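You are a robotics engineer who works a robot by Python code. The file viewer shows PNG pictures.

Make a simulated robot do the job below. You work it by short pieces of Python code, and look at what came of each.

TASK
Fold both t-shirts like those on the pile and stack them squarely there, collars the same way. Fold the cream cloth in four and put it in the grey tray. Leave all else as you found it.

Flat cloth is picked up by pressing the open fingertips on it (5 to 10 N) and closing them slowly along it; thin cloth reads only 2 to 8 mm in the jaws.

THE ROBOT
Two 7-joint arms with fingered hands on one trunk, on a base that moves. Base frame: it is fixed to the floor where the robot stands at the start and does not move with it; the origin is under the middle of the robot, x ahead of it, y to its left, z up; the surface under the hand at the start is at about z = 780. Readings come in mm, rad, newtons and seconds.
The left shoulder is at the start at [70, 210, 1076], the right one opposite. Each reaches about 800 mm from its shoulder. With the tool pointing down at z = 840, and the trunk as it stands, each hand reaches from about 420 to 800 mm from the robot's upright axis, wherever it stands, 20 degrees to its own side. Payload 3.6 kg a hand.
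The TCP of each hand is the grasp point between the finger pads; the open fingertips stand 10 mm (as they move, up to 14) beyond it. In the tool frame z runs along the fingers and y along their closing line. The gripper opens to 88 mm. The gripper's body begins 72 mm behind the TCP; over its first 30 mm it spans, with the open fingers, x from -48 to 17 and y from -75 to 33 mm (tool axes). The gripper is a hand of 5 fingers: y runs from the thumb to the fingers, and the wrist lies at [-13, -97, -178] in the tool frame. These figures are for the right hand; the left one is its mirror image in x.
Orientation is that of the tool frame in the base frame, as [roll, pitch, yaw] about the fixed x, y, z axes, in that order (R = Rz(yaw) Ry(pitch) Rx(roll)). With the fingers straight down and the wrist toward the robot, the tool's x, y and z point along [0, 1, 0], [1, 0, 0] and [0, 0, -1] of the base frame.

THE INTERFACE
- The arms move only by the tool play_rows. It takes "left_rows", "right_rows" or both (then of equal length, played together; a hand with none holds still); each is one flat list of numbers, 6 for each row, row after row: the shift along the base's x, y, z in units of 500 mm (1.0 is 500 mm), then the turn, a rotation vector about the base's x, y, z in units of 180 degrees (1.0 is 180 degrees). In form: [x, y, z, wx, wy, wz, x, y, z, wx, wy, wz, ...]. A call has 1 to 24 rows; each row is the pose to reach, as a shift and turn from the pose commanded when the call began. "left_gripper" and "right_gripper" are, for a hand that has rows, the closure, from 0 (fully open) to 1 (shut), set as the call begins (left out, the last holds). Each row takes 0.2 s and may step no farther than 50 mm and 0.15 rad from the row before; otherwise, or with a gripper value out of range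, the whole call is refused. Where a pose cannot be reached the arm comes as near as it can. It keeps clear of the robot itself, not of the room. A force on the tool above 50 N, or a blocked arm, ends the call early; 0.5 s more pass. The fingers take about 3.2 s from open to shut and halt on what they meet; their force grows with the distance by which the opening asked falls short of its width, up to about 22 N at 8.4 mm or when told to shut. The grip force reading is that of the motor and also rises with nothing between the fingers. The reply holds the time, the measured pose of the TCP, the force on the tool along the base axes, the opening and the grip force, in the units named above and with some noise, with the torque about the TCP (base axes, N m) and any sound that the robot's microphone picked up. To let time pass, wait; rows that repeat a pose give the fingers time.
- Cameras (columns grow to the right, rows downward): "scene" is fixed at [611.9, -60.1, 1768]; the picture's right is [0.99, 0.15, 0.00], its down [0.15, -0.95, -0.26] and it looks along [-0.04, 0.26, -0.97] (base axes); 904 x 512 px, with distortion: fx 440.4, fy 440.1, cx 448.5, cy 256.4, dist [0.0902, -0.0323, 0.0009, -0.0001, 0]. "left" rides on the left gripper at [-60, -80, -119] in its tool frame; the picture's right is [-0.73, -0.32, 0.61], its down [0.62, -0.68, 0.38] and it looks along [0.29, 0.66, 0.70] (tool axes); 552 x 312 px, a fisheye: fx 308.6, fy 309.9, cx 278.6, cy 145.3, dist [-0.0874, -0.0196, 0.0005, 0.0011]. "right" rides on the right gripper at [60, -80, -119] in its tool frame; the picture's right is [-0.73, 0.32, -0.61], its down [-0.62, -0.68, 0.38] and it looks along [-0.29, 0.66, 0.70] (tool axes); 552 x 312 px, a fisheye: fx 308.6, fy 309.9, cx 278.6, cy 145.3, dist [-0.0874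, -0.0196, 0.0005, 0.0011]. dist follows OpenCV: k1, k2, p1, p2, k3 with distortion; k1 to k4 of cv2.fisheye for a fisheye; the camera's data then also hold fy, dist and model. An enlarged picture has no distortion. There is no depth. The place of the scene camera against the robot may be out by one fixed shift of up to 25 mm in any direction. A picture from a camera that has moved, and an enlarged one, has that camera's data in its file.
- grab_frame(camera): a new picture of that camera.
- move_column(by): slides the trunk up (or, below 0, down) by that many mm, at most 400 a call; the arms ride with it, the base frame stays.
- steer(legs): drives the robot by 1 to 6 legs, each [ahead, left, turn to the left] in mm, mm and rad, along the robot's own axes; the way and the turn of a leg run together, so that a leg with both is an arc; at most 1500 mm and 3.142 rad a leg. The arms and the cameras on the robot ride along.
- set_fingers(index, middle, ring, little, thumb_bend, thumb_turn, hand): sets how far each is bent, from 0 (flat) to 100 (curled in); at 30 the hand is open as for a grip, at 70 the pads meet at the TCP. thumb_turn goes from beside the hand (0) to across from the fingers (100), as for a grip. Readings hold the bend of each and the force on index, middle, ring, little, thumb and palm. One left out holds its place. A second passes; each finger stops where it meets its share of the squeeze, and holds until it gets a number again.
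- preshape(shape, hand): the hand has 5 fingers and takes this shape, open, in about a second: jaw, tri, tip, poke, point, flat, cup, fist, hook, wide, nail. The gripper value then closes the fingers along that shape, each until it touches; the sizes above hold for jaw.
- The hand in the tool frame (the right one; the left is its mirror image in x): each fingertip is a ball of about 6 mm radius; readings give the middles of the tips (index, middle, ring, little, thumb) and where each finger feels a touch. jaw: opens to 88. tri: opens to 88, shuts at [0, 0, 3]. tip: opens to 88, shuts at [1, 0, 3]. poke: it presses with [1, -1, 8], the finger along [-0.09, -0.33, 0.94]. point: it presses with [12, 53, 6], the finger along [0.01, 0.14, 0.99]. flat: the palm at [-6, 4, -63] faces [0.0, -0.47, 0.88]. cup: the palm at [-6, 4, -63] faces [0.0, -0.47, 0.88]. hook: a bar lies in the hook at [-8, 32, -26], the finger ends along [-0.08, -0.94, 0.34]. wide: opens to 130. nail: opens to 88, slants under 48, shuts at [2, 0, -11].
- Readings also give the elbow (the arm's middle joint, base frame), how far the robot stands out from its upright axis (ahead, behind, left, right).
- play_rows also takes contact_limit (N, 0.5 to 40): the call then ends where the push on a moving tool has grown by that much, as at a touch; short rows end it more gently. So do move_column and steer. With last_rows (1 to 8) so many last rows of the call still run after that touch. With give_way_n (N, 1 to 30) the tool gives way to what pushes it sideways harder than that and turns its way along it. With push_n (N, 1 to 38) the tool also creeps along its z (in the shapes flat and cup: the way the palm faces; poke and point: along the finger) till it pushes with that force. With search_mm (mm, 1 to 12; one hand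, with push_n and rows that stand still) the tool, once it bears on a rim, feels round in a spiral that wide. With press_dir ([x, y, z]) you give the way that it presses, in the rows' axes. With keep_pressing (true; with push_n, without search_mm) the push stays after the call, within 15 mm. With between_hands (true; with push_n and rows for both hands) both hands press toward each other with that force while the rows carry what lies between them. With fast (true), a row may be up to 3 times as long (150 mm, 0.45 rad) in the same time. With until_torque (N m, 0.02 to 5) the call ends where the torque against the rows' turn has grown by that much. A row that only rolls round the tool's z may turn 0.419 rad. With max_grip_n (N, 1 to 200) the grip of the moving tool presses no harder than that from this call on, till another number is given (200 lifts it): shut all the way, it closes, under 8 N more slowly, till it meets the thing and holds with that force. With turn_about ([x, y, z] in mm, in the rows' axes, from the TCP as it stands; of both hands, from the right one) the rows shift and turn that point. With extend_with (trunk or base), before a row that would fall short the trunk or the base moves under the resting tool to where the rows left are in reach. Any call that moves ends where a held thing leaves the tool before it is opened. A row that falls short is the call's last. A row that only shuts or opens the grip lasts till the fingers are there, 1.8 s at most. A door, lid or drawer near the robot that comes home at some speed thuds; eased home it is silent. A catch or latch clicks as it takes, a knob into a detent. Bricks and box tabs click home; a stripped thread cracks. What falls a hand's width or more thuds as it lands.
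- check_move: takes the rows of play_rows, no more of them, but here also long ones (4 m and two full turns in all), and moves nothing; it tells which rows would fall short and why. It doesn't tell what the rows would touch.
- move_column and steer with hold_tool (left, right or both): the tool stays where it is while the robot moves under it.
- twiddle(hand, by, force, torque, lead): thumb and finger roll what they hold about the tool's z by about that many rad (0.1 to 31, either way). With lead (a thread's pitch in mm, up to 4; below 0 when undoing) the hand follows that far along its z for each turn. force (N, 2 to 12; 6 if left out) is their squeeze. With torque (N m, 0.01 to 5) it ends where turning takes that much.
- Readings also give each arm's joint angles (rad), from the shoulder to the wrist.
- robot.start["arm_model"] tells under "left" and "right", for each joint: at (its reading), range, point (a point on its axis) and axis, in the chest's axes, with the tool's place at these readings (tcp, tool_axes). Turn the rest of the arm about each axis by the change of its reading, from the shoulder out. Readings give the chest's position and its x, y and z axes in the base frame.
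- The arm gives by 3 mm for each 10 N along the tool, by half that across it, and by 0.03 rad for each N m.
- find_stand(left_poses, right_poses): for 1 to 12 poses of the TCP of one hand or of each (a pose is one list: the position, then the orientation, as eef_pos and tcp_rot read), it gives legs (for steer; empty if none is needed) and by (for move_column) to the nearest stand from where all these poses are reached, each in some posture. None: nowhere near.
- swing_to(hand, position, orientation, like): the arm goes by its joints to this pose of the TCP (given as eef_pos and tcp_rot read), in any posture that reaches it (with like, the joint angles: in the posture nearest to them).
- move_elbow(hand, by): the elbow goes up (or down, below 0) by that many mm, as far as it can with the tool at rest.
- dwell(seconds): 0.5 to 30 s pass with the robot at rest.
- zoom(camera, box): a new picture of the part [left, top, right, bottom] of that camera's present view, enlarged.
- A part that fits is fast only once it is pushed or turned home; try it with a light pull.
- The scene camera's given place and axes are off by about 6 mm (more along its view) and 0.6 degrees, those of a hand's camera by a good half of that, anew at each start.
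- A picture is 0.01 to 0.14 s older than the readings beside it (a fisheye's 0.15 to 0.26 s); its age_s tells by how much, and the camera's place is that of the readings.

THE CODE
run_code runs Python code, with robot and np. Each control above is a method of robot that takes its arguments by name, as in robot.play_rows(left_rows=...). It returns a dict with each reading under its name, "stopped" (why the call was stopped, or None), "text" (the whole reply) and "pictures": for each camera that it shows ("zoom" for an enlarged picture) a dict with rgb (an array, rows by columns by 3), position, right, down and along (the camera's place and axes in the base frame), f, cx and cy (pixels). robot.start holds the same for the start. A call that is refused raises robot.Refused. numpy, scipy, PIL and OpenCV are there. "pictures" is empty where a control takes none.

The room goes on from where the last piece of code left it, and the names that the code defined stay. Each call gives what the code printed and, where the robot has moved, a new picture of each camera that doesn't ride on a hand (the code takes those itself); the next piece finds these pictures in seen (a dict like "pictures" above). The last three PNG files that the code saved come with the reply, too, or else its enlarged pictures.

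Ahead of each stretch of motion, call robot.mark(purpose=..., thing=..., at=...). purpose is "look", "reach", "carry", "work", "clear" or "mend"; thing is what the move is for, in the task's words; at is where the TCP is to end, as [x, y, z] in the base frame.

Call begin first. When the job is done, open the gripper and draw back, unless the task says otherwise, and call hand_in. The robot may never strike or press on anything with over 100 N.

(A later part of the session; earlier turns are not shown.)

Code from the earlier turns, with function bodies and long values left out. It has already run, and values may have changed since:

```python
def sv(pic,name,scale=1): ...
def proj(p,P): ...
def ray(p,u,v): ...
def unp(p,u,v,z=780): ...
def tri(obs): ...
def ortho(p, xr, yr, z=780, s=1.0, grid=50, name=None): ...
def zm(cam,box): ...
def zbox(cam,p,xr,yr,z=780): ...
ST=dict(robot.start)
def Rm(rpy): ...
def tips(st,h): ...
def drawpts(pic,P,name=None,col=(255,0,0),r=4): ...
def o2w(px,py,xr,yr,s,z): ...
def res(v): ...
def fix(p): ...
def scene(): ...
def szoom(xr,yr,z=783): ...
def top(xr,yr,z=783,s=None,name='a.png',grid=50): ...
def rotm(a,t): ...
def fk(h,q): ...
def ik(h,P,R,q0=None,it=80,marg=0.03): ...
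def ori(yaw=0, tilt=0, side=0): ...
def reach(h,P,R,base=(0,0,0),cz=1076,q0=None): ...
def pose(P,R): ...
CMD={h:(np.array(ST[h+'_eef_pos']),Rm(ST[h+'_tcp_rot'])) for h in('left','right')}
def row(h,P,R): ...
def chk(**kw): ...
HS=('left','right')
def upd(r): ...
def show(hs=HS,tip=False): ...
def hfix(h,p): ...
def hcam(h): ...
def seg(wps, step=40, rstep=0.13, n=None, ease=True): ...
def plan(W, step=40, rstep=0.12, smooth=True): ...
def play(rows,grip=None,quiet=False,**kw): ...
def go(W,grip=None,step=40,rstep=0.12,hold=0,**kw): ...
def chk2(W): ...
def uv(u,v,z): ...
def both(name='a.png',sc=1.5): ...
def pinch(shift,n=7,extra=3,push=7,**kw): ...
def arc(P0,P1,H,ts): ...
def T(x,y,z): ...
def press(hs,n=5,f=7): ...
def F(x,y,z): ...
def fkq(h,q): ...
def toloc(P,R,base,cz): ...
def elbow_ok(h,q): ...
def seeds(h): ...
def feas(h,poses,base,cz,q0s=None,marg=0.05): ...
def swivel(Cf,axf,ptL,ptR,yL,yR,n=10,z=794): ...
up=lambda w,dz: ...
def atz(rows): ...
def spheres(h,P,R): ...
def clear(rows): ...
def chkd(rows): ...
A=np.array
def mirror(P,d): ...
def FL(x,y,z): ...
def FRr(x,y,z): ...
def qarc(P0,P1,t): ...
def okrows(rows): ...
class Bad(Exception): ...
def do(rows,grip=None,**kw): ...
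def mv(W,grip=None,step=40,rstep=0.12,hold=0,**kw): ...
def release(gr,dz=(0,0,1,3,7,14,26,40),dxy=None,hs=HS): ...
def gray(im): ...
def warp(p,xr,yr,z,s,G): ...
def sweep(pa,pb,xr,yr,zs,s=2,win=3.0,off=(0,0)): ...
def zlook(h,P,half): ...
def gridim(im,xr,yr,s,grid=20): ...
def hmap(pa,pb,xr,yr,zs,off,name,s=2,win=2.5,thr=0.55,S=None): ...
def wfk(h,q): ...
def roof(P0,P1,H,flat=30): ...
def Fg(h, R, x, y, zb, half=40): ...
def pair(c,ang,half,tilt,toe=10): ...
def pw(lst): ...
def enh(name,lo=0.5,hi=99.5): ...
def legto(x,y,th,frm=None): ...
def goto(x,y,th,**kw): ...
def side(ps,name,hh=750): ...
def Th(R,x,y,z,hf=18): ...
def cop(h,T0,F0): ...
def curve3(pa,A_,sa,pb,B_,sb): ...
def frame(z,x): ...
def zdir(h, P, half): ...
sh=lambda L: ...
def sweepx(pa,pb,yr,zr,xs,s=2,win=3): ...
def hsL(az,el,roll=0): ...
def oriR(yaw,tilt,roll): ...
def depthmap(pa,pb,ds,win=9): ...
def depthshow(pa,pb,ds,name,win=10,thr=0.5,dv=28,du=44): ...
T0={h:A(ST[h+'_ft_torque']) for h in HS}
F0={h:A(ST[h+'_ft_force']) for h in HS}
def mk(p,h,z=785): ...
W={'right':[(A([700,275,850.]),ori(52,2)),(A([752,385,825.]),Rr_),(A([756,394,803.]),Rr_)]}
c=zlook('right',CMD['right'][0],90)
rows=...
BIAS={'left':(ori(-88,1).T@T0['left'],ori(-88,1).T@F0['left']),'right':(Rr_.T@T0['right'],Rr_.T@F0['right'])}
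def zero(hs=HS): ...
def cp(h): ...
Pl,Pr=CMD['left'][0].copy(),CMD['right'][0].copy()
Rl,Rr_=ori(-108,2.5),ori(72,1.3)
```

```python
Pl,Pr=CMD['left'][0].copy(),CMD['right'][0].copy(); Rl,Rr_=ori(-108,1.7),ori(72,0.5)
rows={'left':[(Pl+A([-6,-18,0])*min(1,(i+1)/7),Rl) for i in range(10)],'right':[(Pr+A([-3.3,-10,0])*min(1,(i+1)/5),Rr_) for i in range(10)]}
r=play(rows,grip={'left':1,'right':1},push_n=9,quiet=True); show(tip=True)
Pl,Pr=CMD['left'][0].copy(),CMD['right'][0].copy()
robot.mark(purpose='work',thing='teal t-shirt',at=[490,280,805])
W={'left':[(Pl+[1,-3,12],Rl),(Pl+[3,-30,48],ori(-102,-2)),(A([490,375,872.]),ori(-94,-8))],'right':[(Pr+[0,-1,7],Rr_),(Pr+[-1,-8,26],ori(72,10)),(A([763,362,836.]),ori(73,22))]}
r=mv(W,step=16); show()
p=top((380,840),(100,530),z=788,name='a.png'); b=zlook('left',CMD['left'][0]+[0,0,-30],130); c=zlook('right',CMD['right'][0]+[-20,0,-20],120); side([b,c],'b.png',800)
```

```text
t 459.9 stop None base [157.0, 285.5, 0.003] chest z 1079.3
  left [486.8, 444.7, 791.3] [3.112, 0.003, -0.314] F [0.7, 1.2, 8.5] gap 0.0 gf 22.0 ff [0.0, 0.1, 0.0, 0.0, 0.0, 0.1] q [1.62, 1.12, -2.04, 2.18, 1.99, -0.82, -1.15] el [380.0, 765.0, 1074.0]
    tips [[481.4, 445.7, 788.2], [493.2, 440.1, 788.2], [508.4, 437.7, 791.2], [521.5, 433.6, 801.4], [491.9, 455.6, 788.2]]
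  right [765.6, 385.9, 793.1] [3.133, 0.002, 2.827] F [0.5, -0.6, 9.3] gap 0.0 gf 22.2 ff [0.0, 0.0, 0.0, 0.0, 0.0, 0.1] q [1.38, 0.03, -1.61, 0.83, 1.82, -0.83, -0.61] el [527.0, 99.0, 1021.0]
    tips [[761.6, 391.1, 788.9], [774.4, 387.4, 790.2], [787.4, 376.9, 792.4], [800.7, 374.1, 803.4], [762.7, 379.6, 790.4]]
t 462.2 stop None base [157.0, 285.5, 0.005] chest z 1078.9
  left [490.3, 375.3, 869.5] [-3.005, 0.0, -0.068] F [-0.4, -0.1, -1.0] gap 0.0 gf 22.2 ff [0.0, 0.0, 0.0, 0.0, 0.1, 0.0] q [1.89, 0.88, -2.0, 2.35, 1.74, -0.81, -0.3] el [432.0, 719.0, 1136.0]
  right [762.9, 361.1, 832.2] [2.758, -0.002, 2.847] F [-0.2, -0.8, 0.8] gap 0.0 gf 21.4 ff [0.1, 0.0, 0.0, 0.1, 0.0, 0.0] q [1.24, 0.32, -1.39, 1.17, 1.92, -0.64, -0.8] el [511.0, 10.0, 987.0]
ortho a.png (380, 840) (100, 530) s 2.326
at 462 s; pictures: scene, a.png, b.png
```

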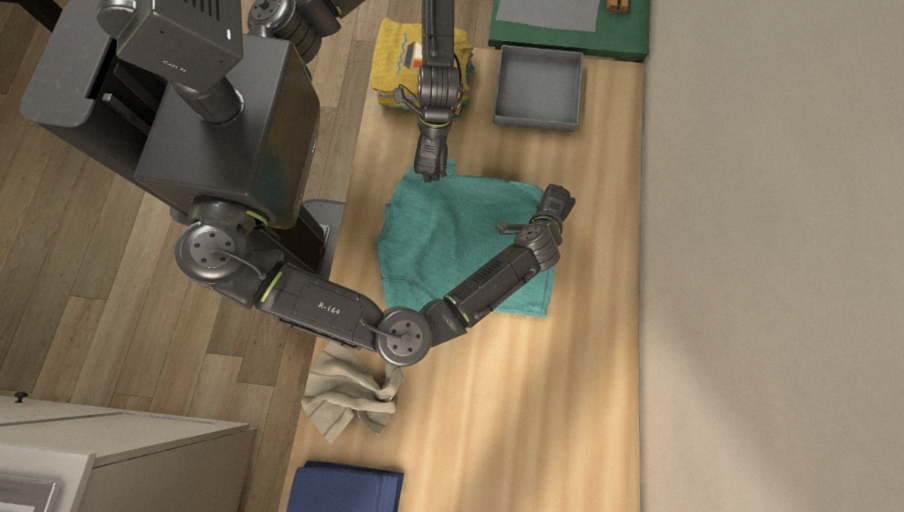

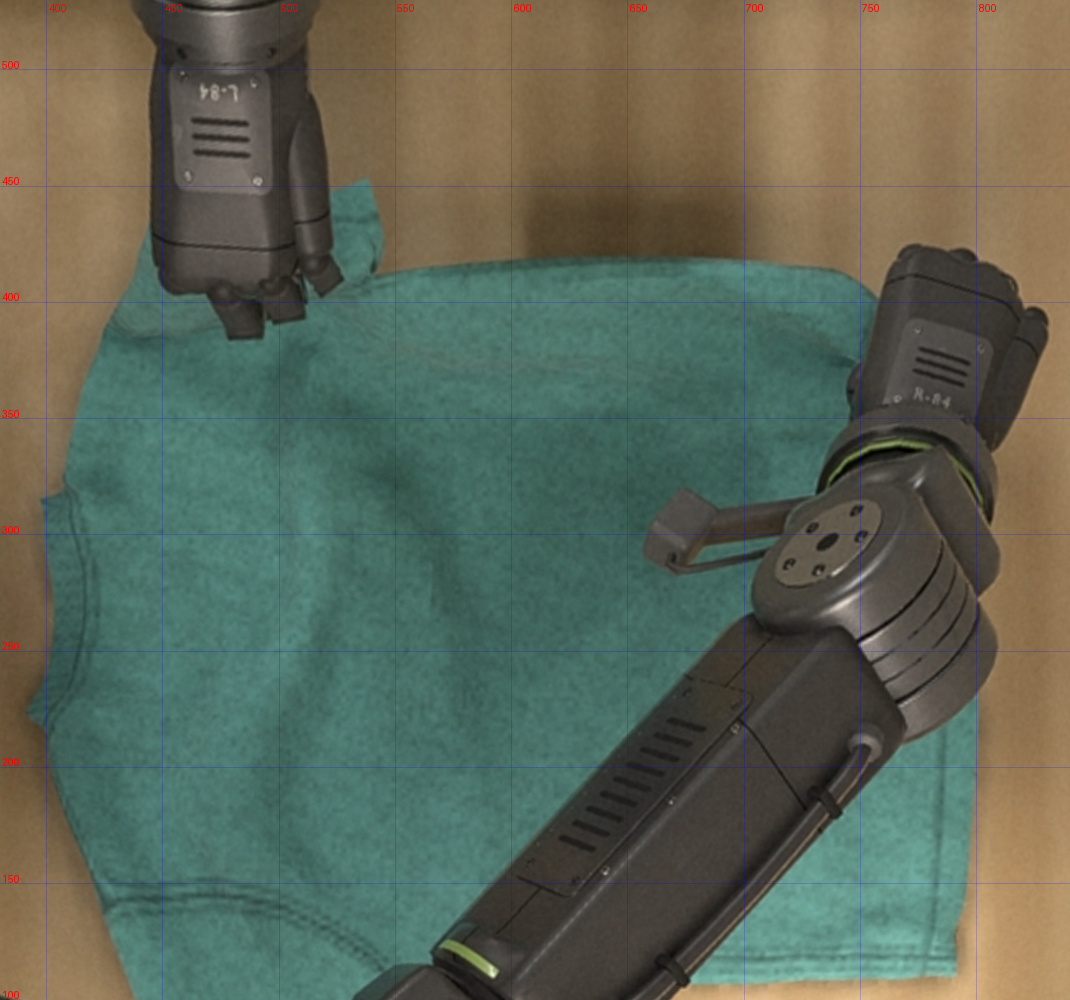

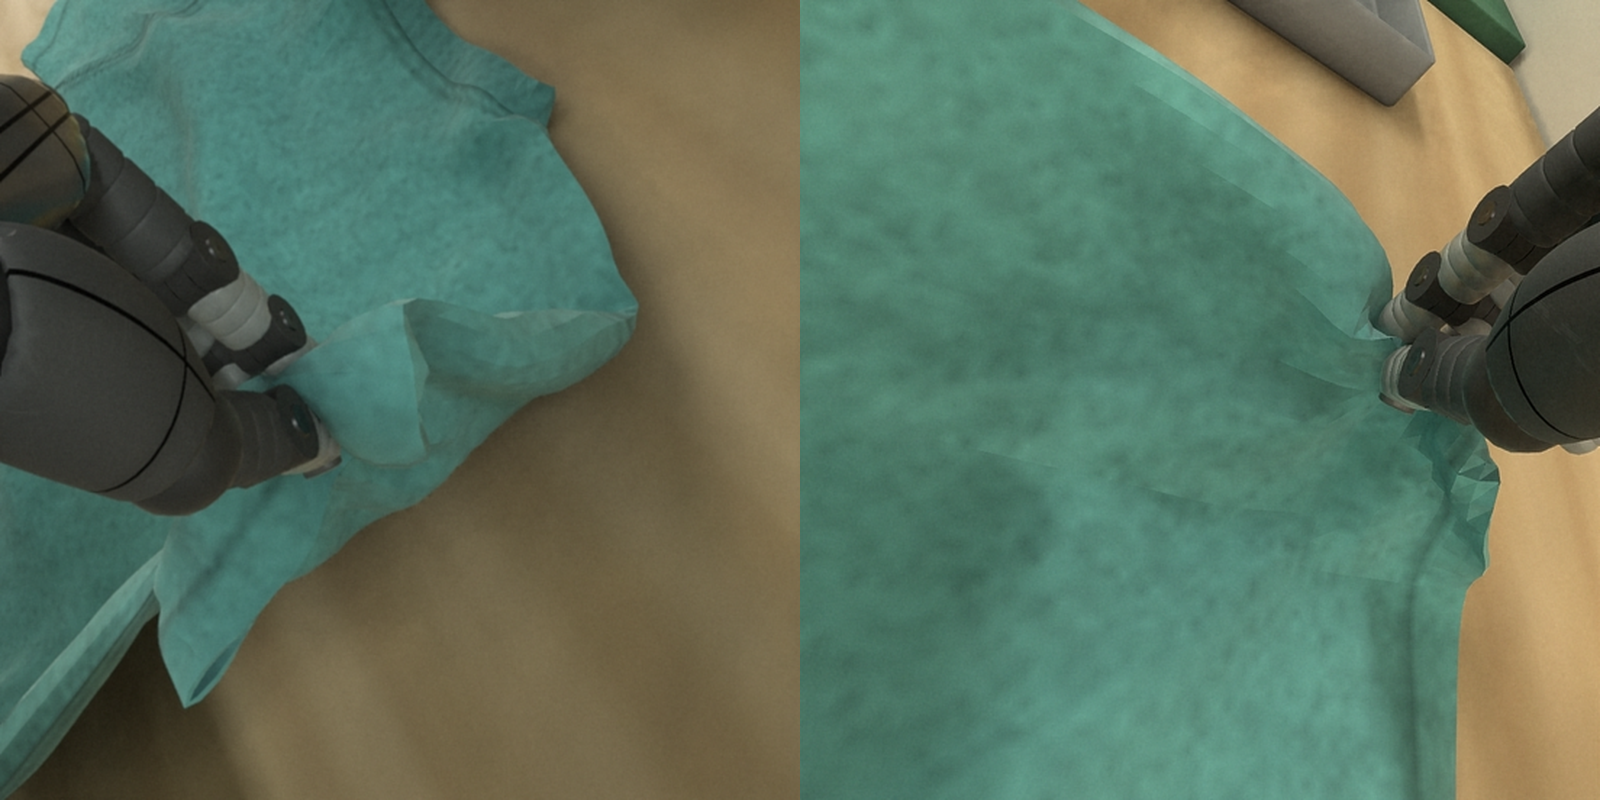

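```python
print(CMD)
top((350,850),(0,520),790,name='a.png')
both('b.png',1.6)
```

```text
{'left': (array([490.3, 375.3, 869.5]), array([[ 0.998, -0.067,  0.009],
       [-0.068, -0.988,  0.136],
       [ 0.   , -0.136, -0.991]])), 'right': (array([762.9, 361.1, 832.2]), array([[-0.957,  0.27 ,  0.107],
       [ 0.29 ,  0.887,  0.359],
       [ 0.002,  0.374, -0.927]]))}
ortho a.png (350, 850) (0, 520) s 1.923
at 462 s; pictures: a.png, b.png
```

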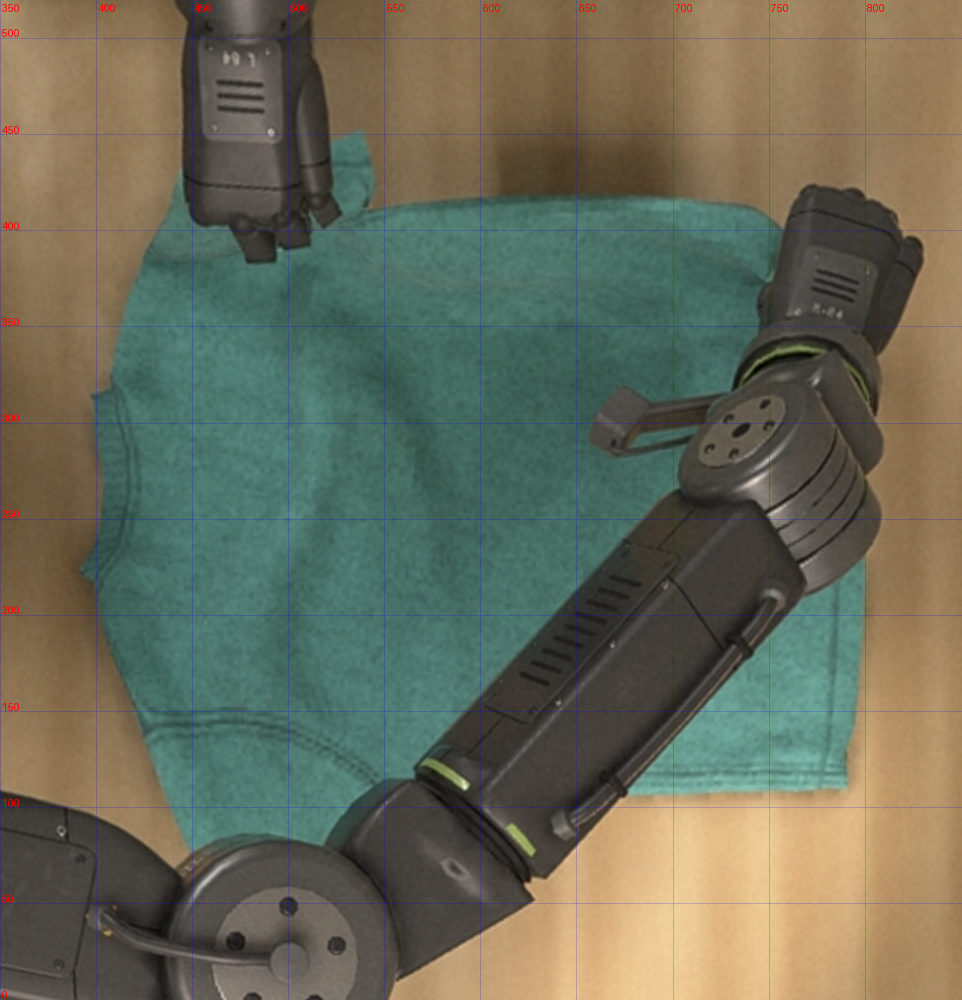

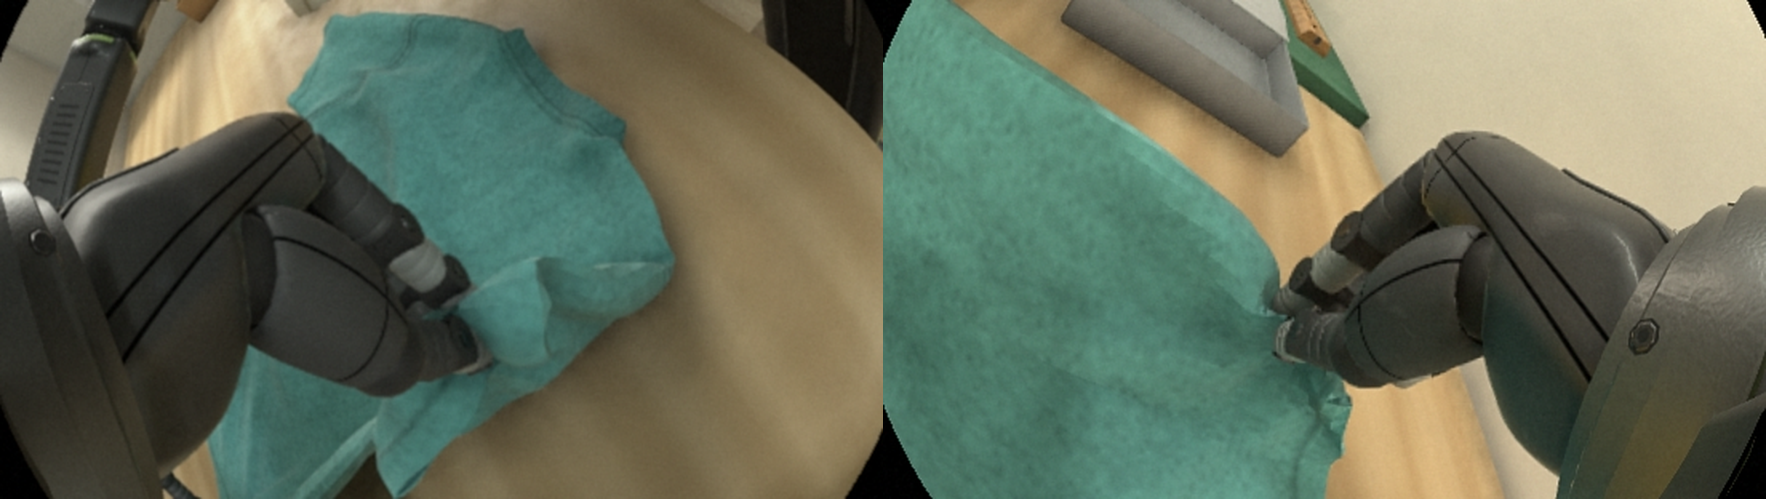

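```python
robot.mark(purpose='work',thing='teal t-shirt, left side fold',at=[490,295,825])
W={'left':[(A([492,335,862.]),ori(-88,-12)),(A([493,297,832.]),ori(-82,-16))],
   'right':[(A([763,347,831.]),ori(73,26)),(A([763,332,822.]),ori(73,32))]}
mv(W,step=14,rstep=0.06); show()
top((350,850),(0,520),790,name='a.png')
both('b.png',1.6)
```

```text
t 465.2 stop None base [157.0, 285.5, 0.003] chest z 1078.3
  left [492.8, 295.8, 832.1] [-2.864, -0.002, 0.136] F [0.0, 0.1, 0.2] gap 0.0 gf 21.8 ff [0.0, 0.0, 0.1, 0.0, 0.1, 0.0] q [1.86, 0.45, -2.02, 2.22, 1.44, -0.81, 0.35] el [503.0, 610.0, 1147.0]
  right [763.0, 333.1, 821.9] [2.583, -0.004, 2.839] F [0.0, -0.2, 0.0] gap 0.0 gf 22.0 ff [0.0, 0.0, 0.1, 0.0, 0.0, 0.1] q [1.06, 0.4, -1.2, 1.21, 2.04, -0.62, -1.06] el [487.0, -15.0, 945.0]
ortho a.png (350, 850) (0, 520) s 1.923
at 466 s; pictures: scene, a.png, b.png
```

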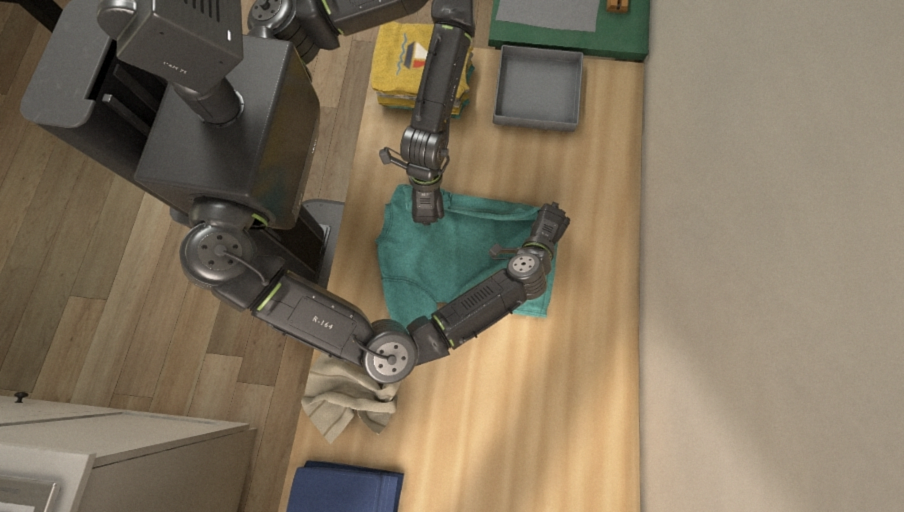

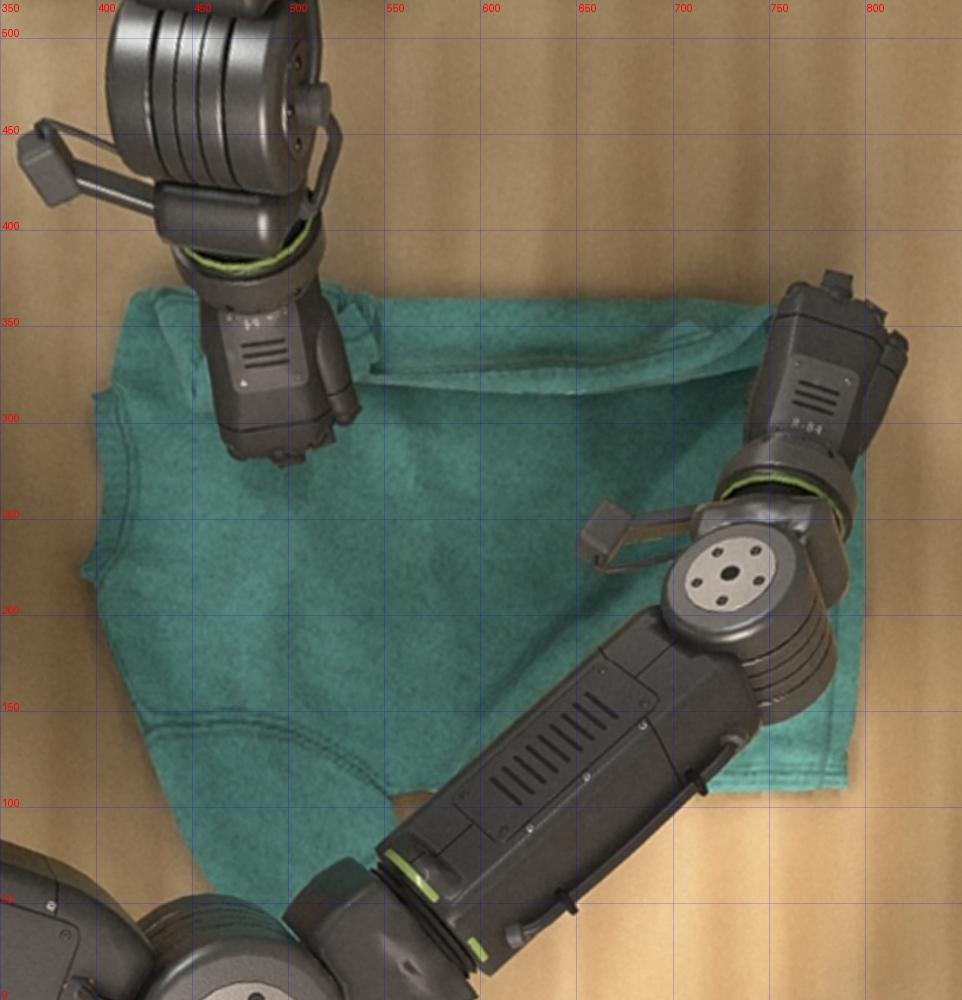

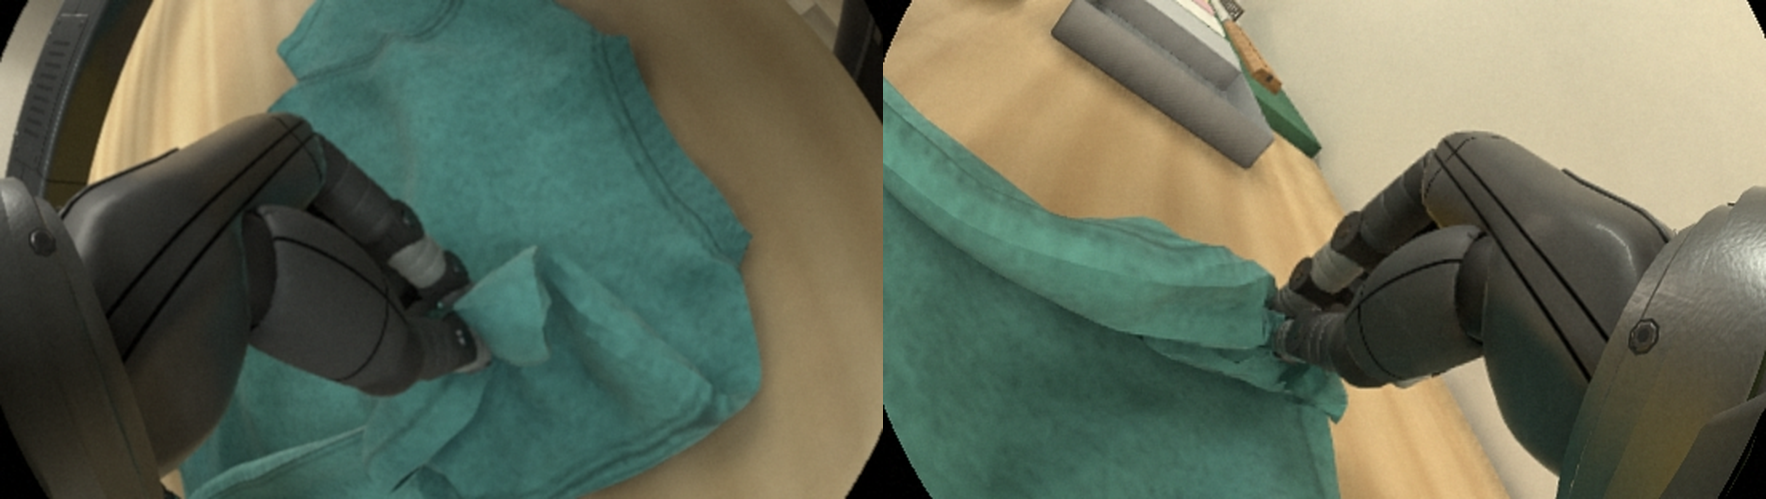

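```python
W={'left':[(A([494,280,822.]),ori(-80,-18)),(A([495,270,808.]),ori(-78,-20))],
   'right':[(A([763,322,815.]),ori(73,35)),(A([763,314,807.]),ori(73,38))]}
mv(W,step=9,rstep=0.05); show()
top((350,850),(150,450),790,name='a.png')
both('b.png',1.6)
```

```text
t 467.1 stop None base [157.0, 285.5, 0.003] chest z 1079.0
  left [495.3, 269.8, 807.6] [-2.794, 0.003, 0.211] F [-0.9, 0.3, -0.3] gap 0.0 gf 21.8 ff [0.0, 0.1, 0.0, 0.0, 0.1, 0.0] q [1.8, 0.3, -2.03, 2.12, 1.41, -0.86, 0.48] el [520.0, 566.0, 1134.0]
  right [762.2, 313.3, 807.4] [2.477, 0.003, 2.848] F [-0.2, -0.1, 0.8] gap 0.0 gf 22.0 ff [0.0, 0.0, 0.0, 0.0, 0.0, 0.0] q [0.94, 0.41, -1.06, 1.18, 2.16, -0.67, -1.31] el [469.0, -20.0, 918.0]
ortho a.png (350, 850) (150, 450) s 2.2
at 467 s; pictures: scene, a.png, b.png
```

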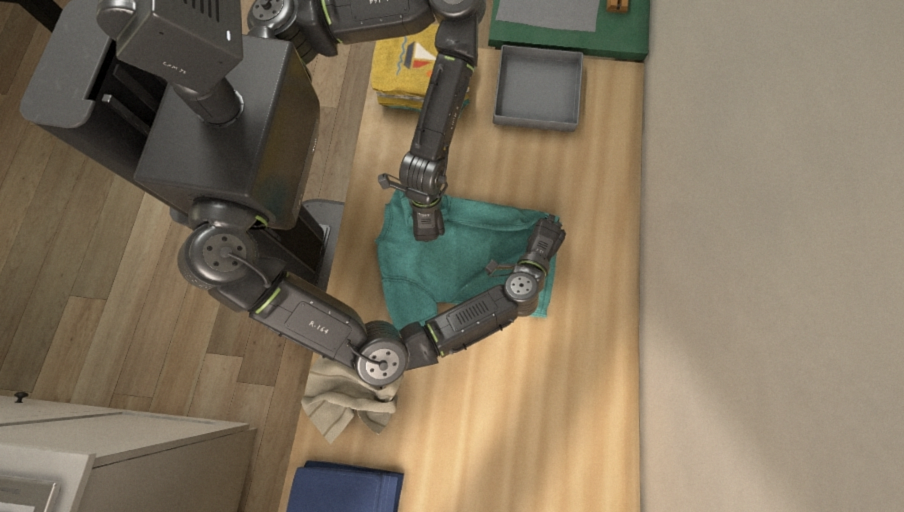

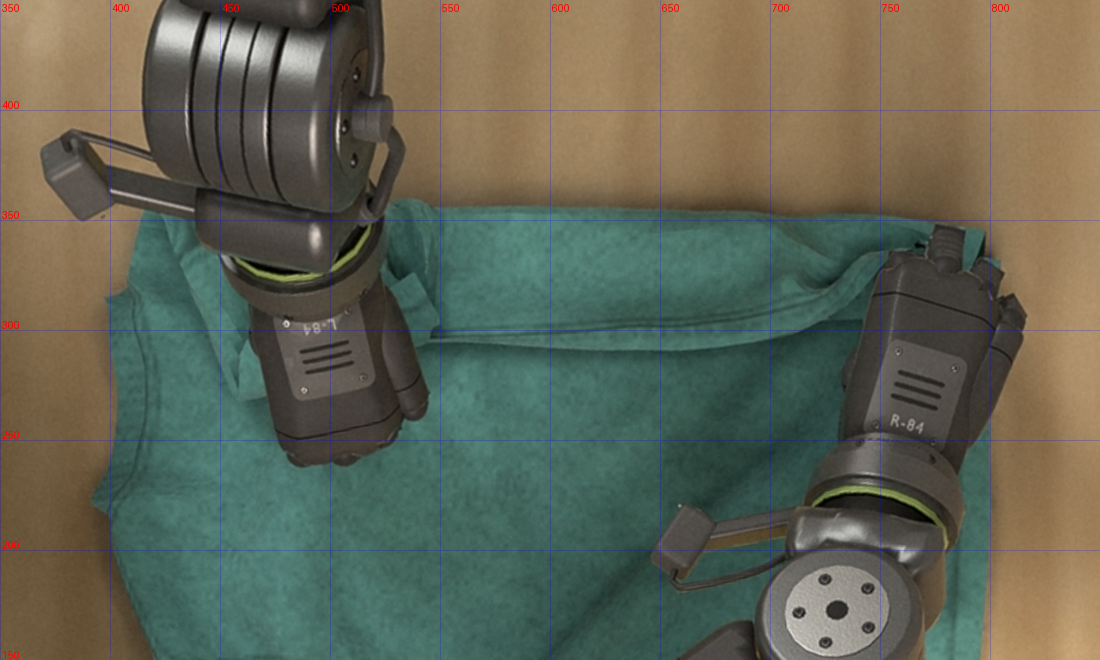

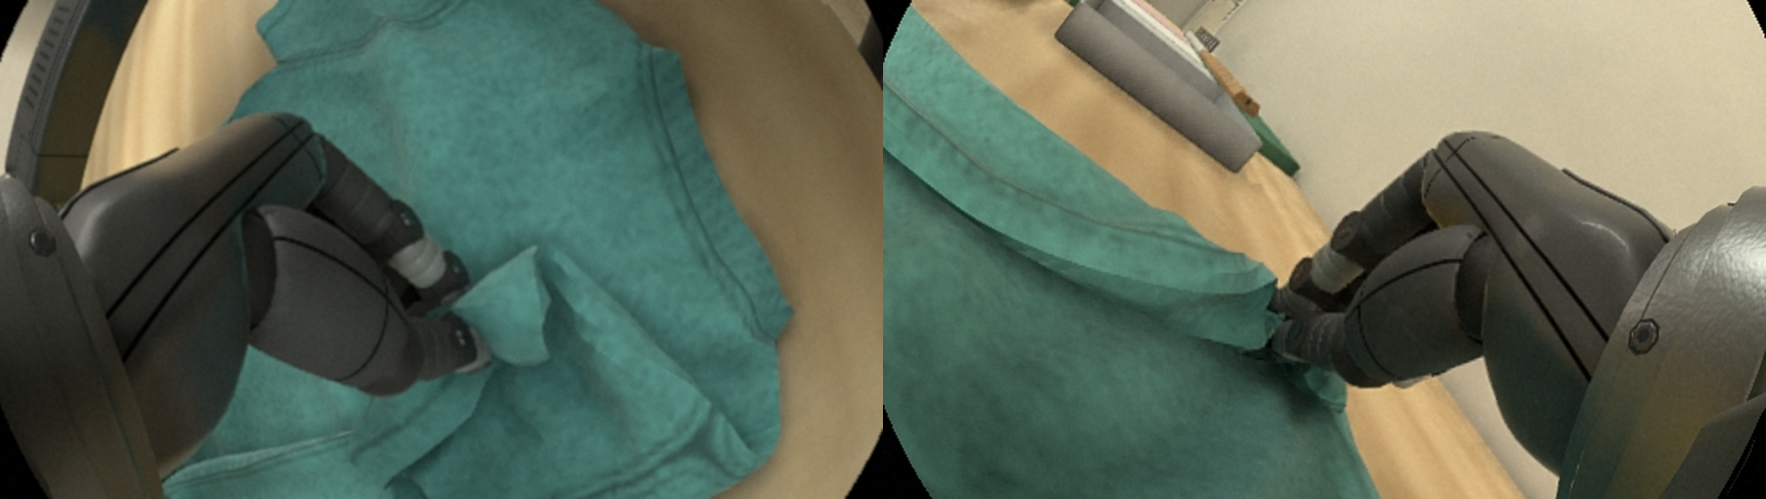

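```python
robot.mark(purpose='clear',thing='teal t-shirt',at=[497,240,860])
Rl=CMD['left'][1]; Rr=CMD['right'][1]
L=[(A([495,269,808.]),Rl),(A([495,268,809.]),Rl),(A([495,266,810.]),Rl),(A([495,263,811.]),Rl),(A([496,258,813.]),Rl),(A([496,251,816.]),Rl),(A([497,243,822.]),ori(-78,-18)),(A([497,237,834.]),ori(-79,-15)),(A([497,236,852.]),ori(-80,-11)),(A([497,242,875.]),ori(-81,-7))]
Rr_=[(A([763,313,807.]),Rr),(A([763,311,808.]),Rr),(A([763,308,808.]),Rr),(A([763,303,808.]),Rr),(A([762,296,808.]),ori(73,36)),(A([761,287,809.]),ori(73,33)),(A([760,277,812.]),ori(73,29)),(A([759,268,822.]),ori(73,24)),(A([758,262,840.]),ori(73,19)),(A([757,258,865.]),ori(73,14))]
do({'left':L,'right':Rr_},{'left':0.62,'right':0.62}); show()
top((350,850),(150,450),790,name='a.png')
both('b.png',1.6)
```

```text
t 470.6 stop None base [156.9, 285.5, 0.003] chest z 1079.0
  left [496.8, 242.0, 874.9] [-3.011, -0.005, 0.158] F [-0.9, -0.9, -0.6] gap 33.0 gf 0.0 ff [0.1, 0.1, 0.0, 0.1, 0.1, 0.0] q [1.87, 0.4, -1.91, 2.19, 1.45, -0.76, 0.44] el [507.0, 594.0, 1158.0]
  right [757.6, 258.3, 865.0] [2.894, 0.0, 2.847] F [-0.3, -0.3, 1.0] gap 34.5 gf 0.0 ff [0.1, 0.0, 0.1, 0.0, 0.0, 0.0] q [1.33, 0.55, -1.38, 1.33, 1.9, -0.83, -0.73] el [496.0, -56.0, 1019.0]
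ortho a.png (350, 850) (150, 450) s 2.2
at 471 s; pictures: scene, a.png, b.png
```

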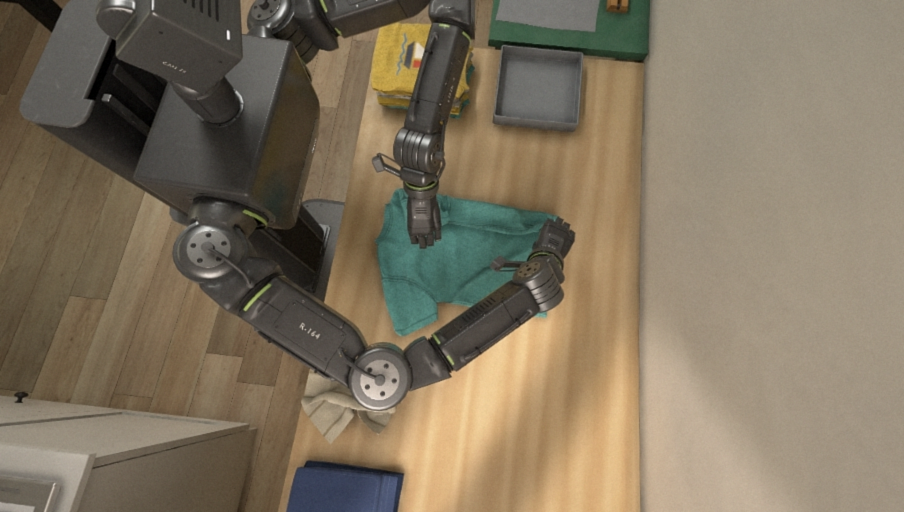

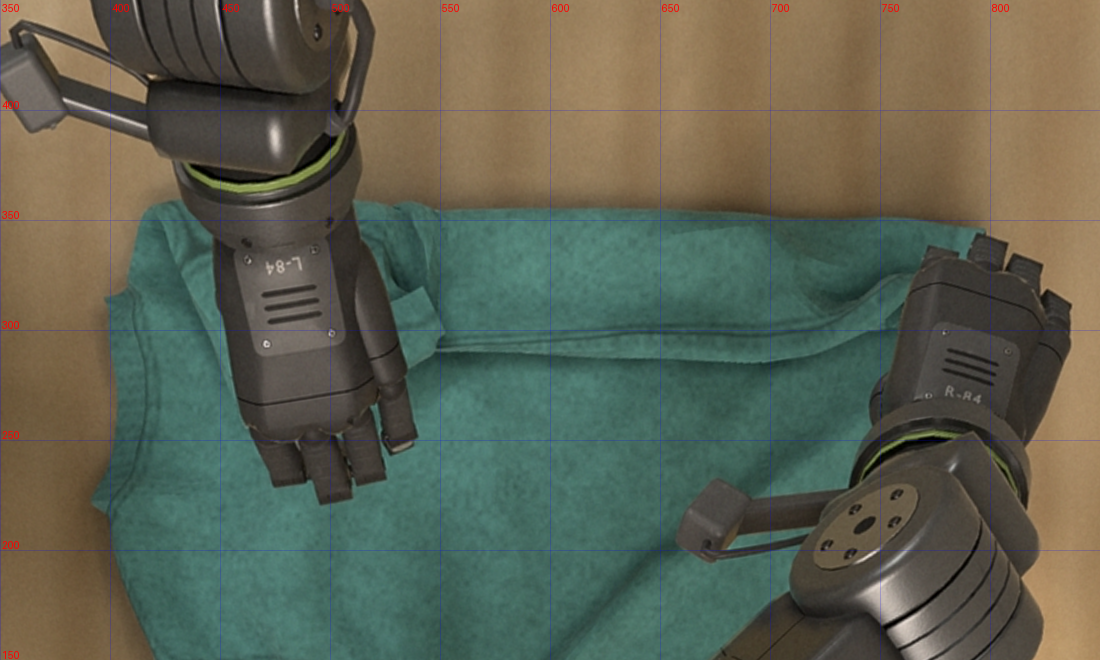

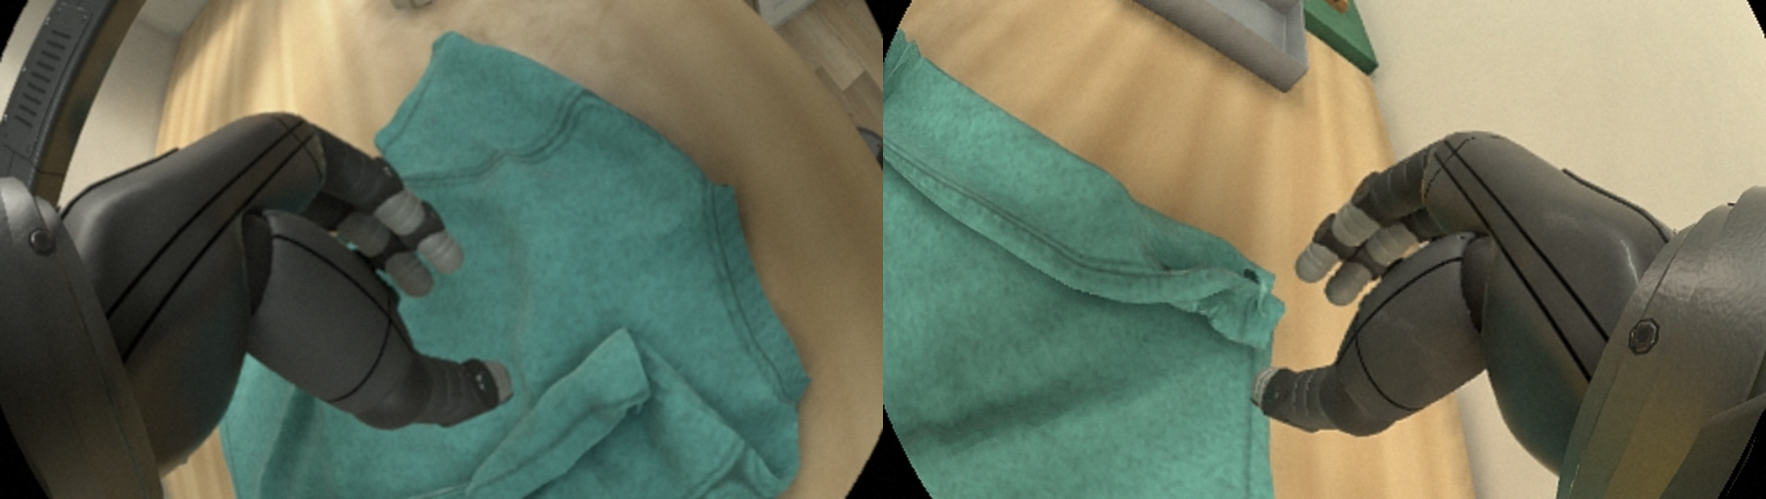

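```python
pl=zlook('left',[490,300,795],90); pr=zlook('right',[765,325,795],60)
side([pl,pr],'a.png',620)
L=hcam('left'); Rr=hcam('right')
ortho(L,(380,600),(200,400),795,4,25,'b.png')
ortho(pr,(690,830),(260,390),793,6,25,'c.png')
```

```text
at 471 s; pictures: a.png, b.png, c.png
```

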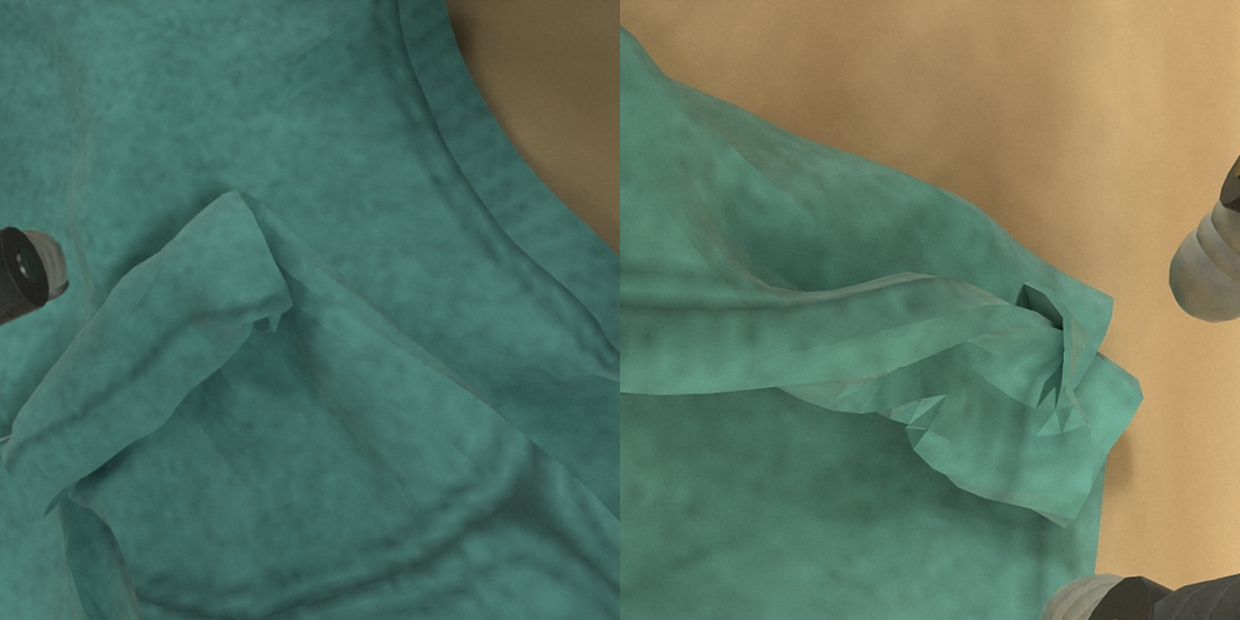

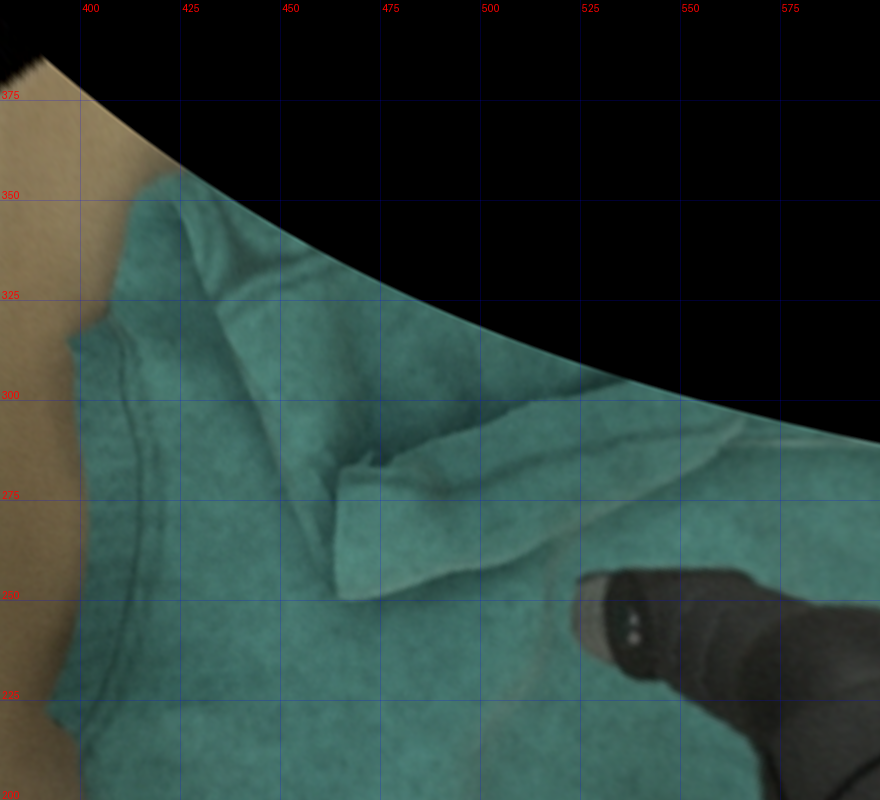

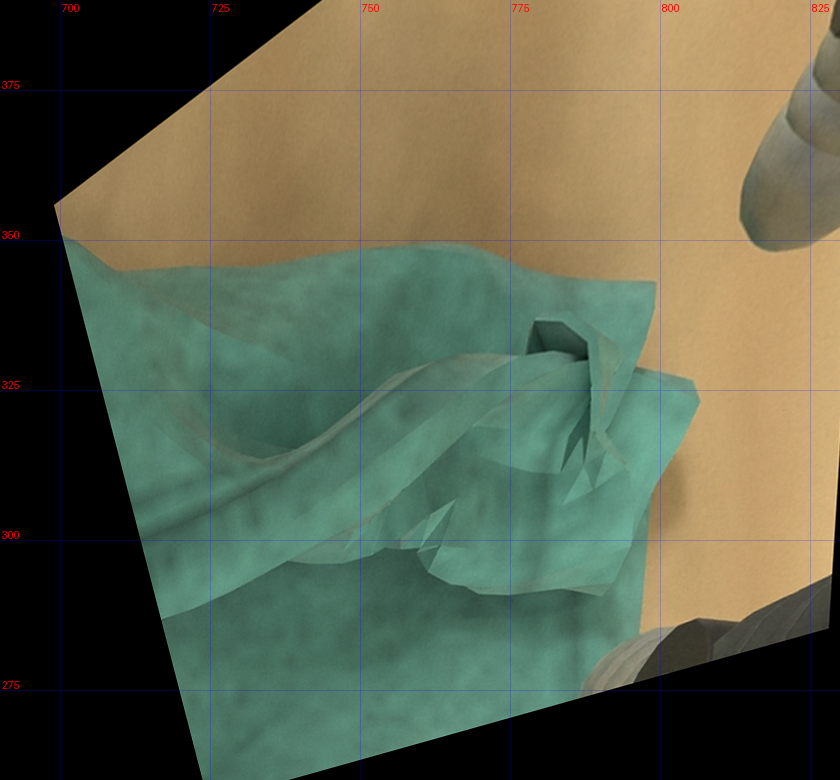

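```python
ps=szoom((430,600),(230,380),790)
def trio(pa,Pa,pb,Pb):
    ca=A(pa['position'],float); cb=A(pb['position'],float); da=A(Pa,float)-ca; db=A(Pb,float)-cb
    t=np.linalg.lstsq(np.c_[da,-db],cb-ca,rcond=None)[0]; X=ca+t[0]*da; Y=cb+t[1]*db
    return ((X+Y)/2).round(1),round(float(np.linalg.norm(X-Y)),1)
print(L['position'],trio(ps,[552,300,790],L,[566,294,795]))
ortho(ps,(430,600),(230,380),790,5,25,'a.png')
```

```text
[429.115 294.259 999.858] (array([553.7, 293. , 812.3]), 2.3)
at 471 s; pictures: a.png
```

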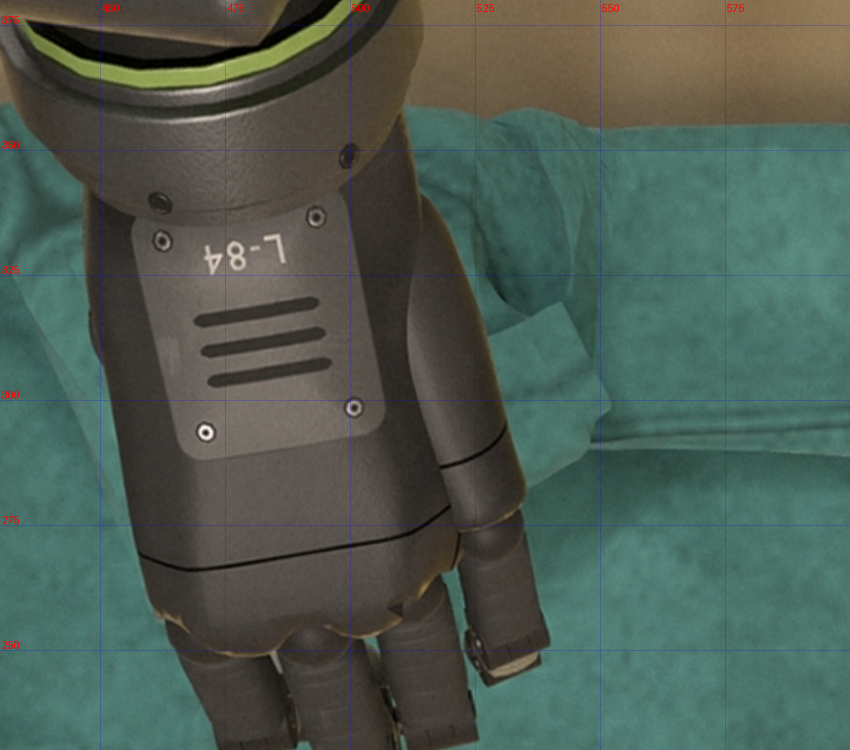

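```python
robot.mark(purpose='work',thing='teal t-shirt, smooth cuff and hem corner',at=[535,205,820])
Rl=ori(-68,20); Rr=ori(80,-12)
W={'left':[Th(Rl,491,322,850,39),Th(Rl,489,326,815,39),Th(Rl,492,319,803,39),Th(Rl,505,287,802,39),Th(Rl,517,257,800,39),Th(Rl,528,230,798,39),Th(Rl,533,218,812,39),Th(Rl,538,210,850,39)],
   'right':[Fg('right',Rr,772,346,840,35),Fg('right',Rr,773,352,812,35),Fg('right',Rr,773,346,799,35),Fg('right',Rr,774,320,796,35),Fg('right',Rr,775,292,794,35),Fg('right',Rr,776,265,792,35),Fg('right',Rr,775,252,806,35),Fg('right',Rr,770,235,850,35)]}
mv(W,{'left':0.25,'right':0.35},step=16,rstep=0.09); show()
top((350,850),(150,450),790,name='a.png')
both('b.png',1.6)
```

```text
t 475.1 stop None base [156.9, 285.5, 0.003] chest z 1079.0
  left [551.1, 177.3, 866.0] [2.789, 0.003, 0.381] F [0.0, -0.8, -0.9] gap 66.6 gf 0.0 ff [0.1, 0.1, 0.0, 0.0, 0.1, 0.0] q [1.45, 0.47, -1.72, 2.14, 0.64, -0.65, 0.9] el [507.0, 614.0, 1040.0]
  right [761.6, 202.0, 866.1] [-2.93, -0.002, 2.97] F [-0.2, -1.3, 1.0] gap 56.6 gf 0.0 ff [0.0, 0.0, 0.0, 0.0, 0.0, 0.0] q [1.53, 0.42, -1.55, 1.1, 1.83, -1.23, -0.77] el [517.0, -19.0, 1067.0]
ortho a.png (350, 850) (150, 450) s 2.2
at 475 s; pictures: scene, a.png, b.png
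```

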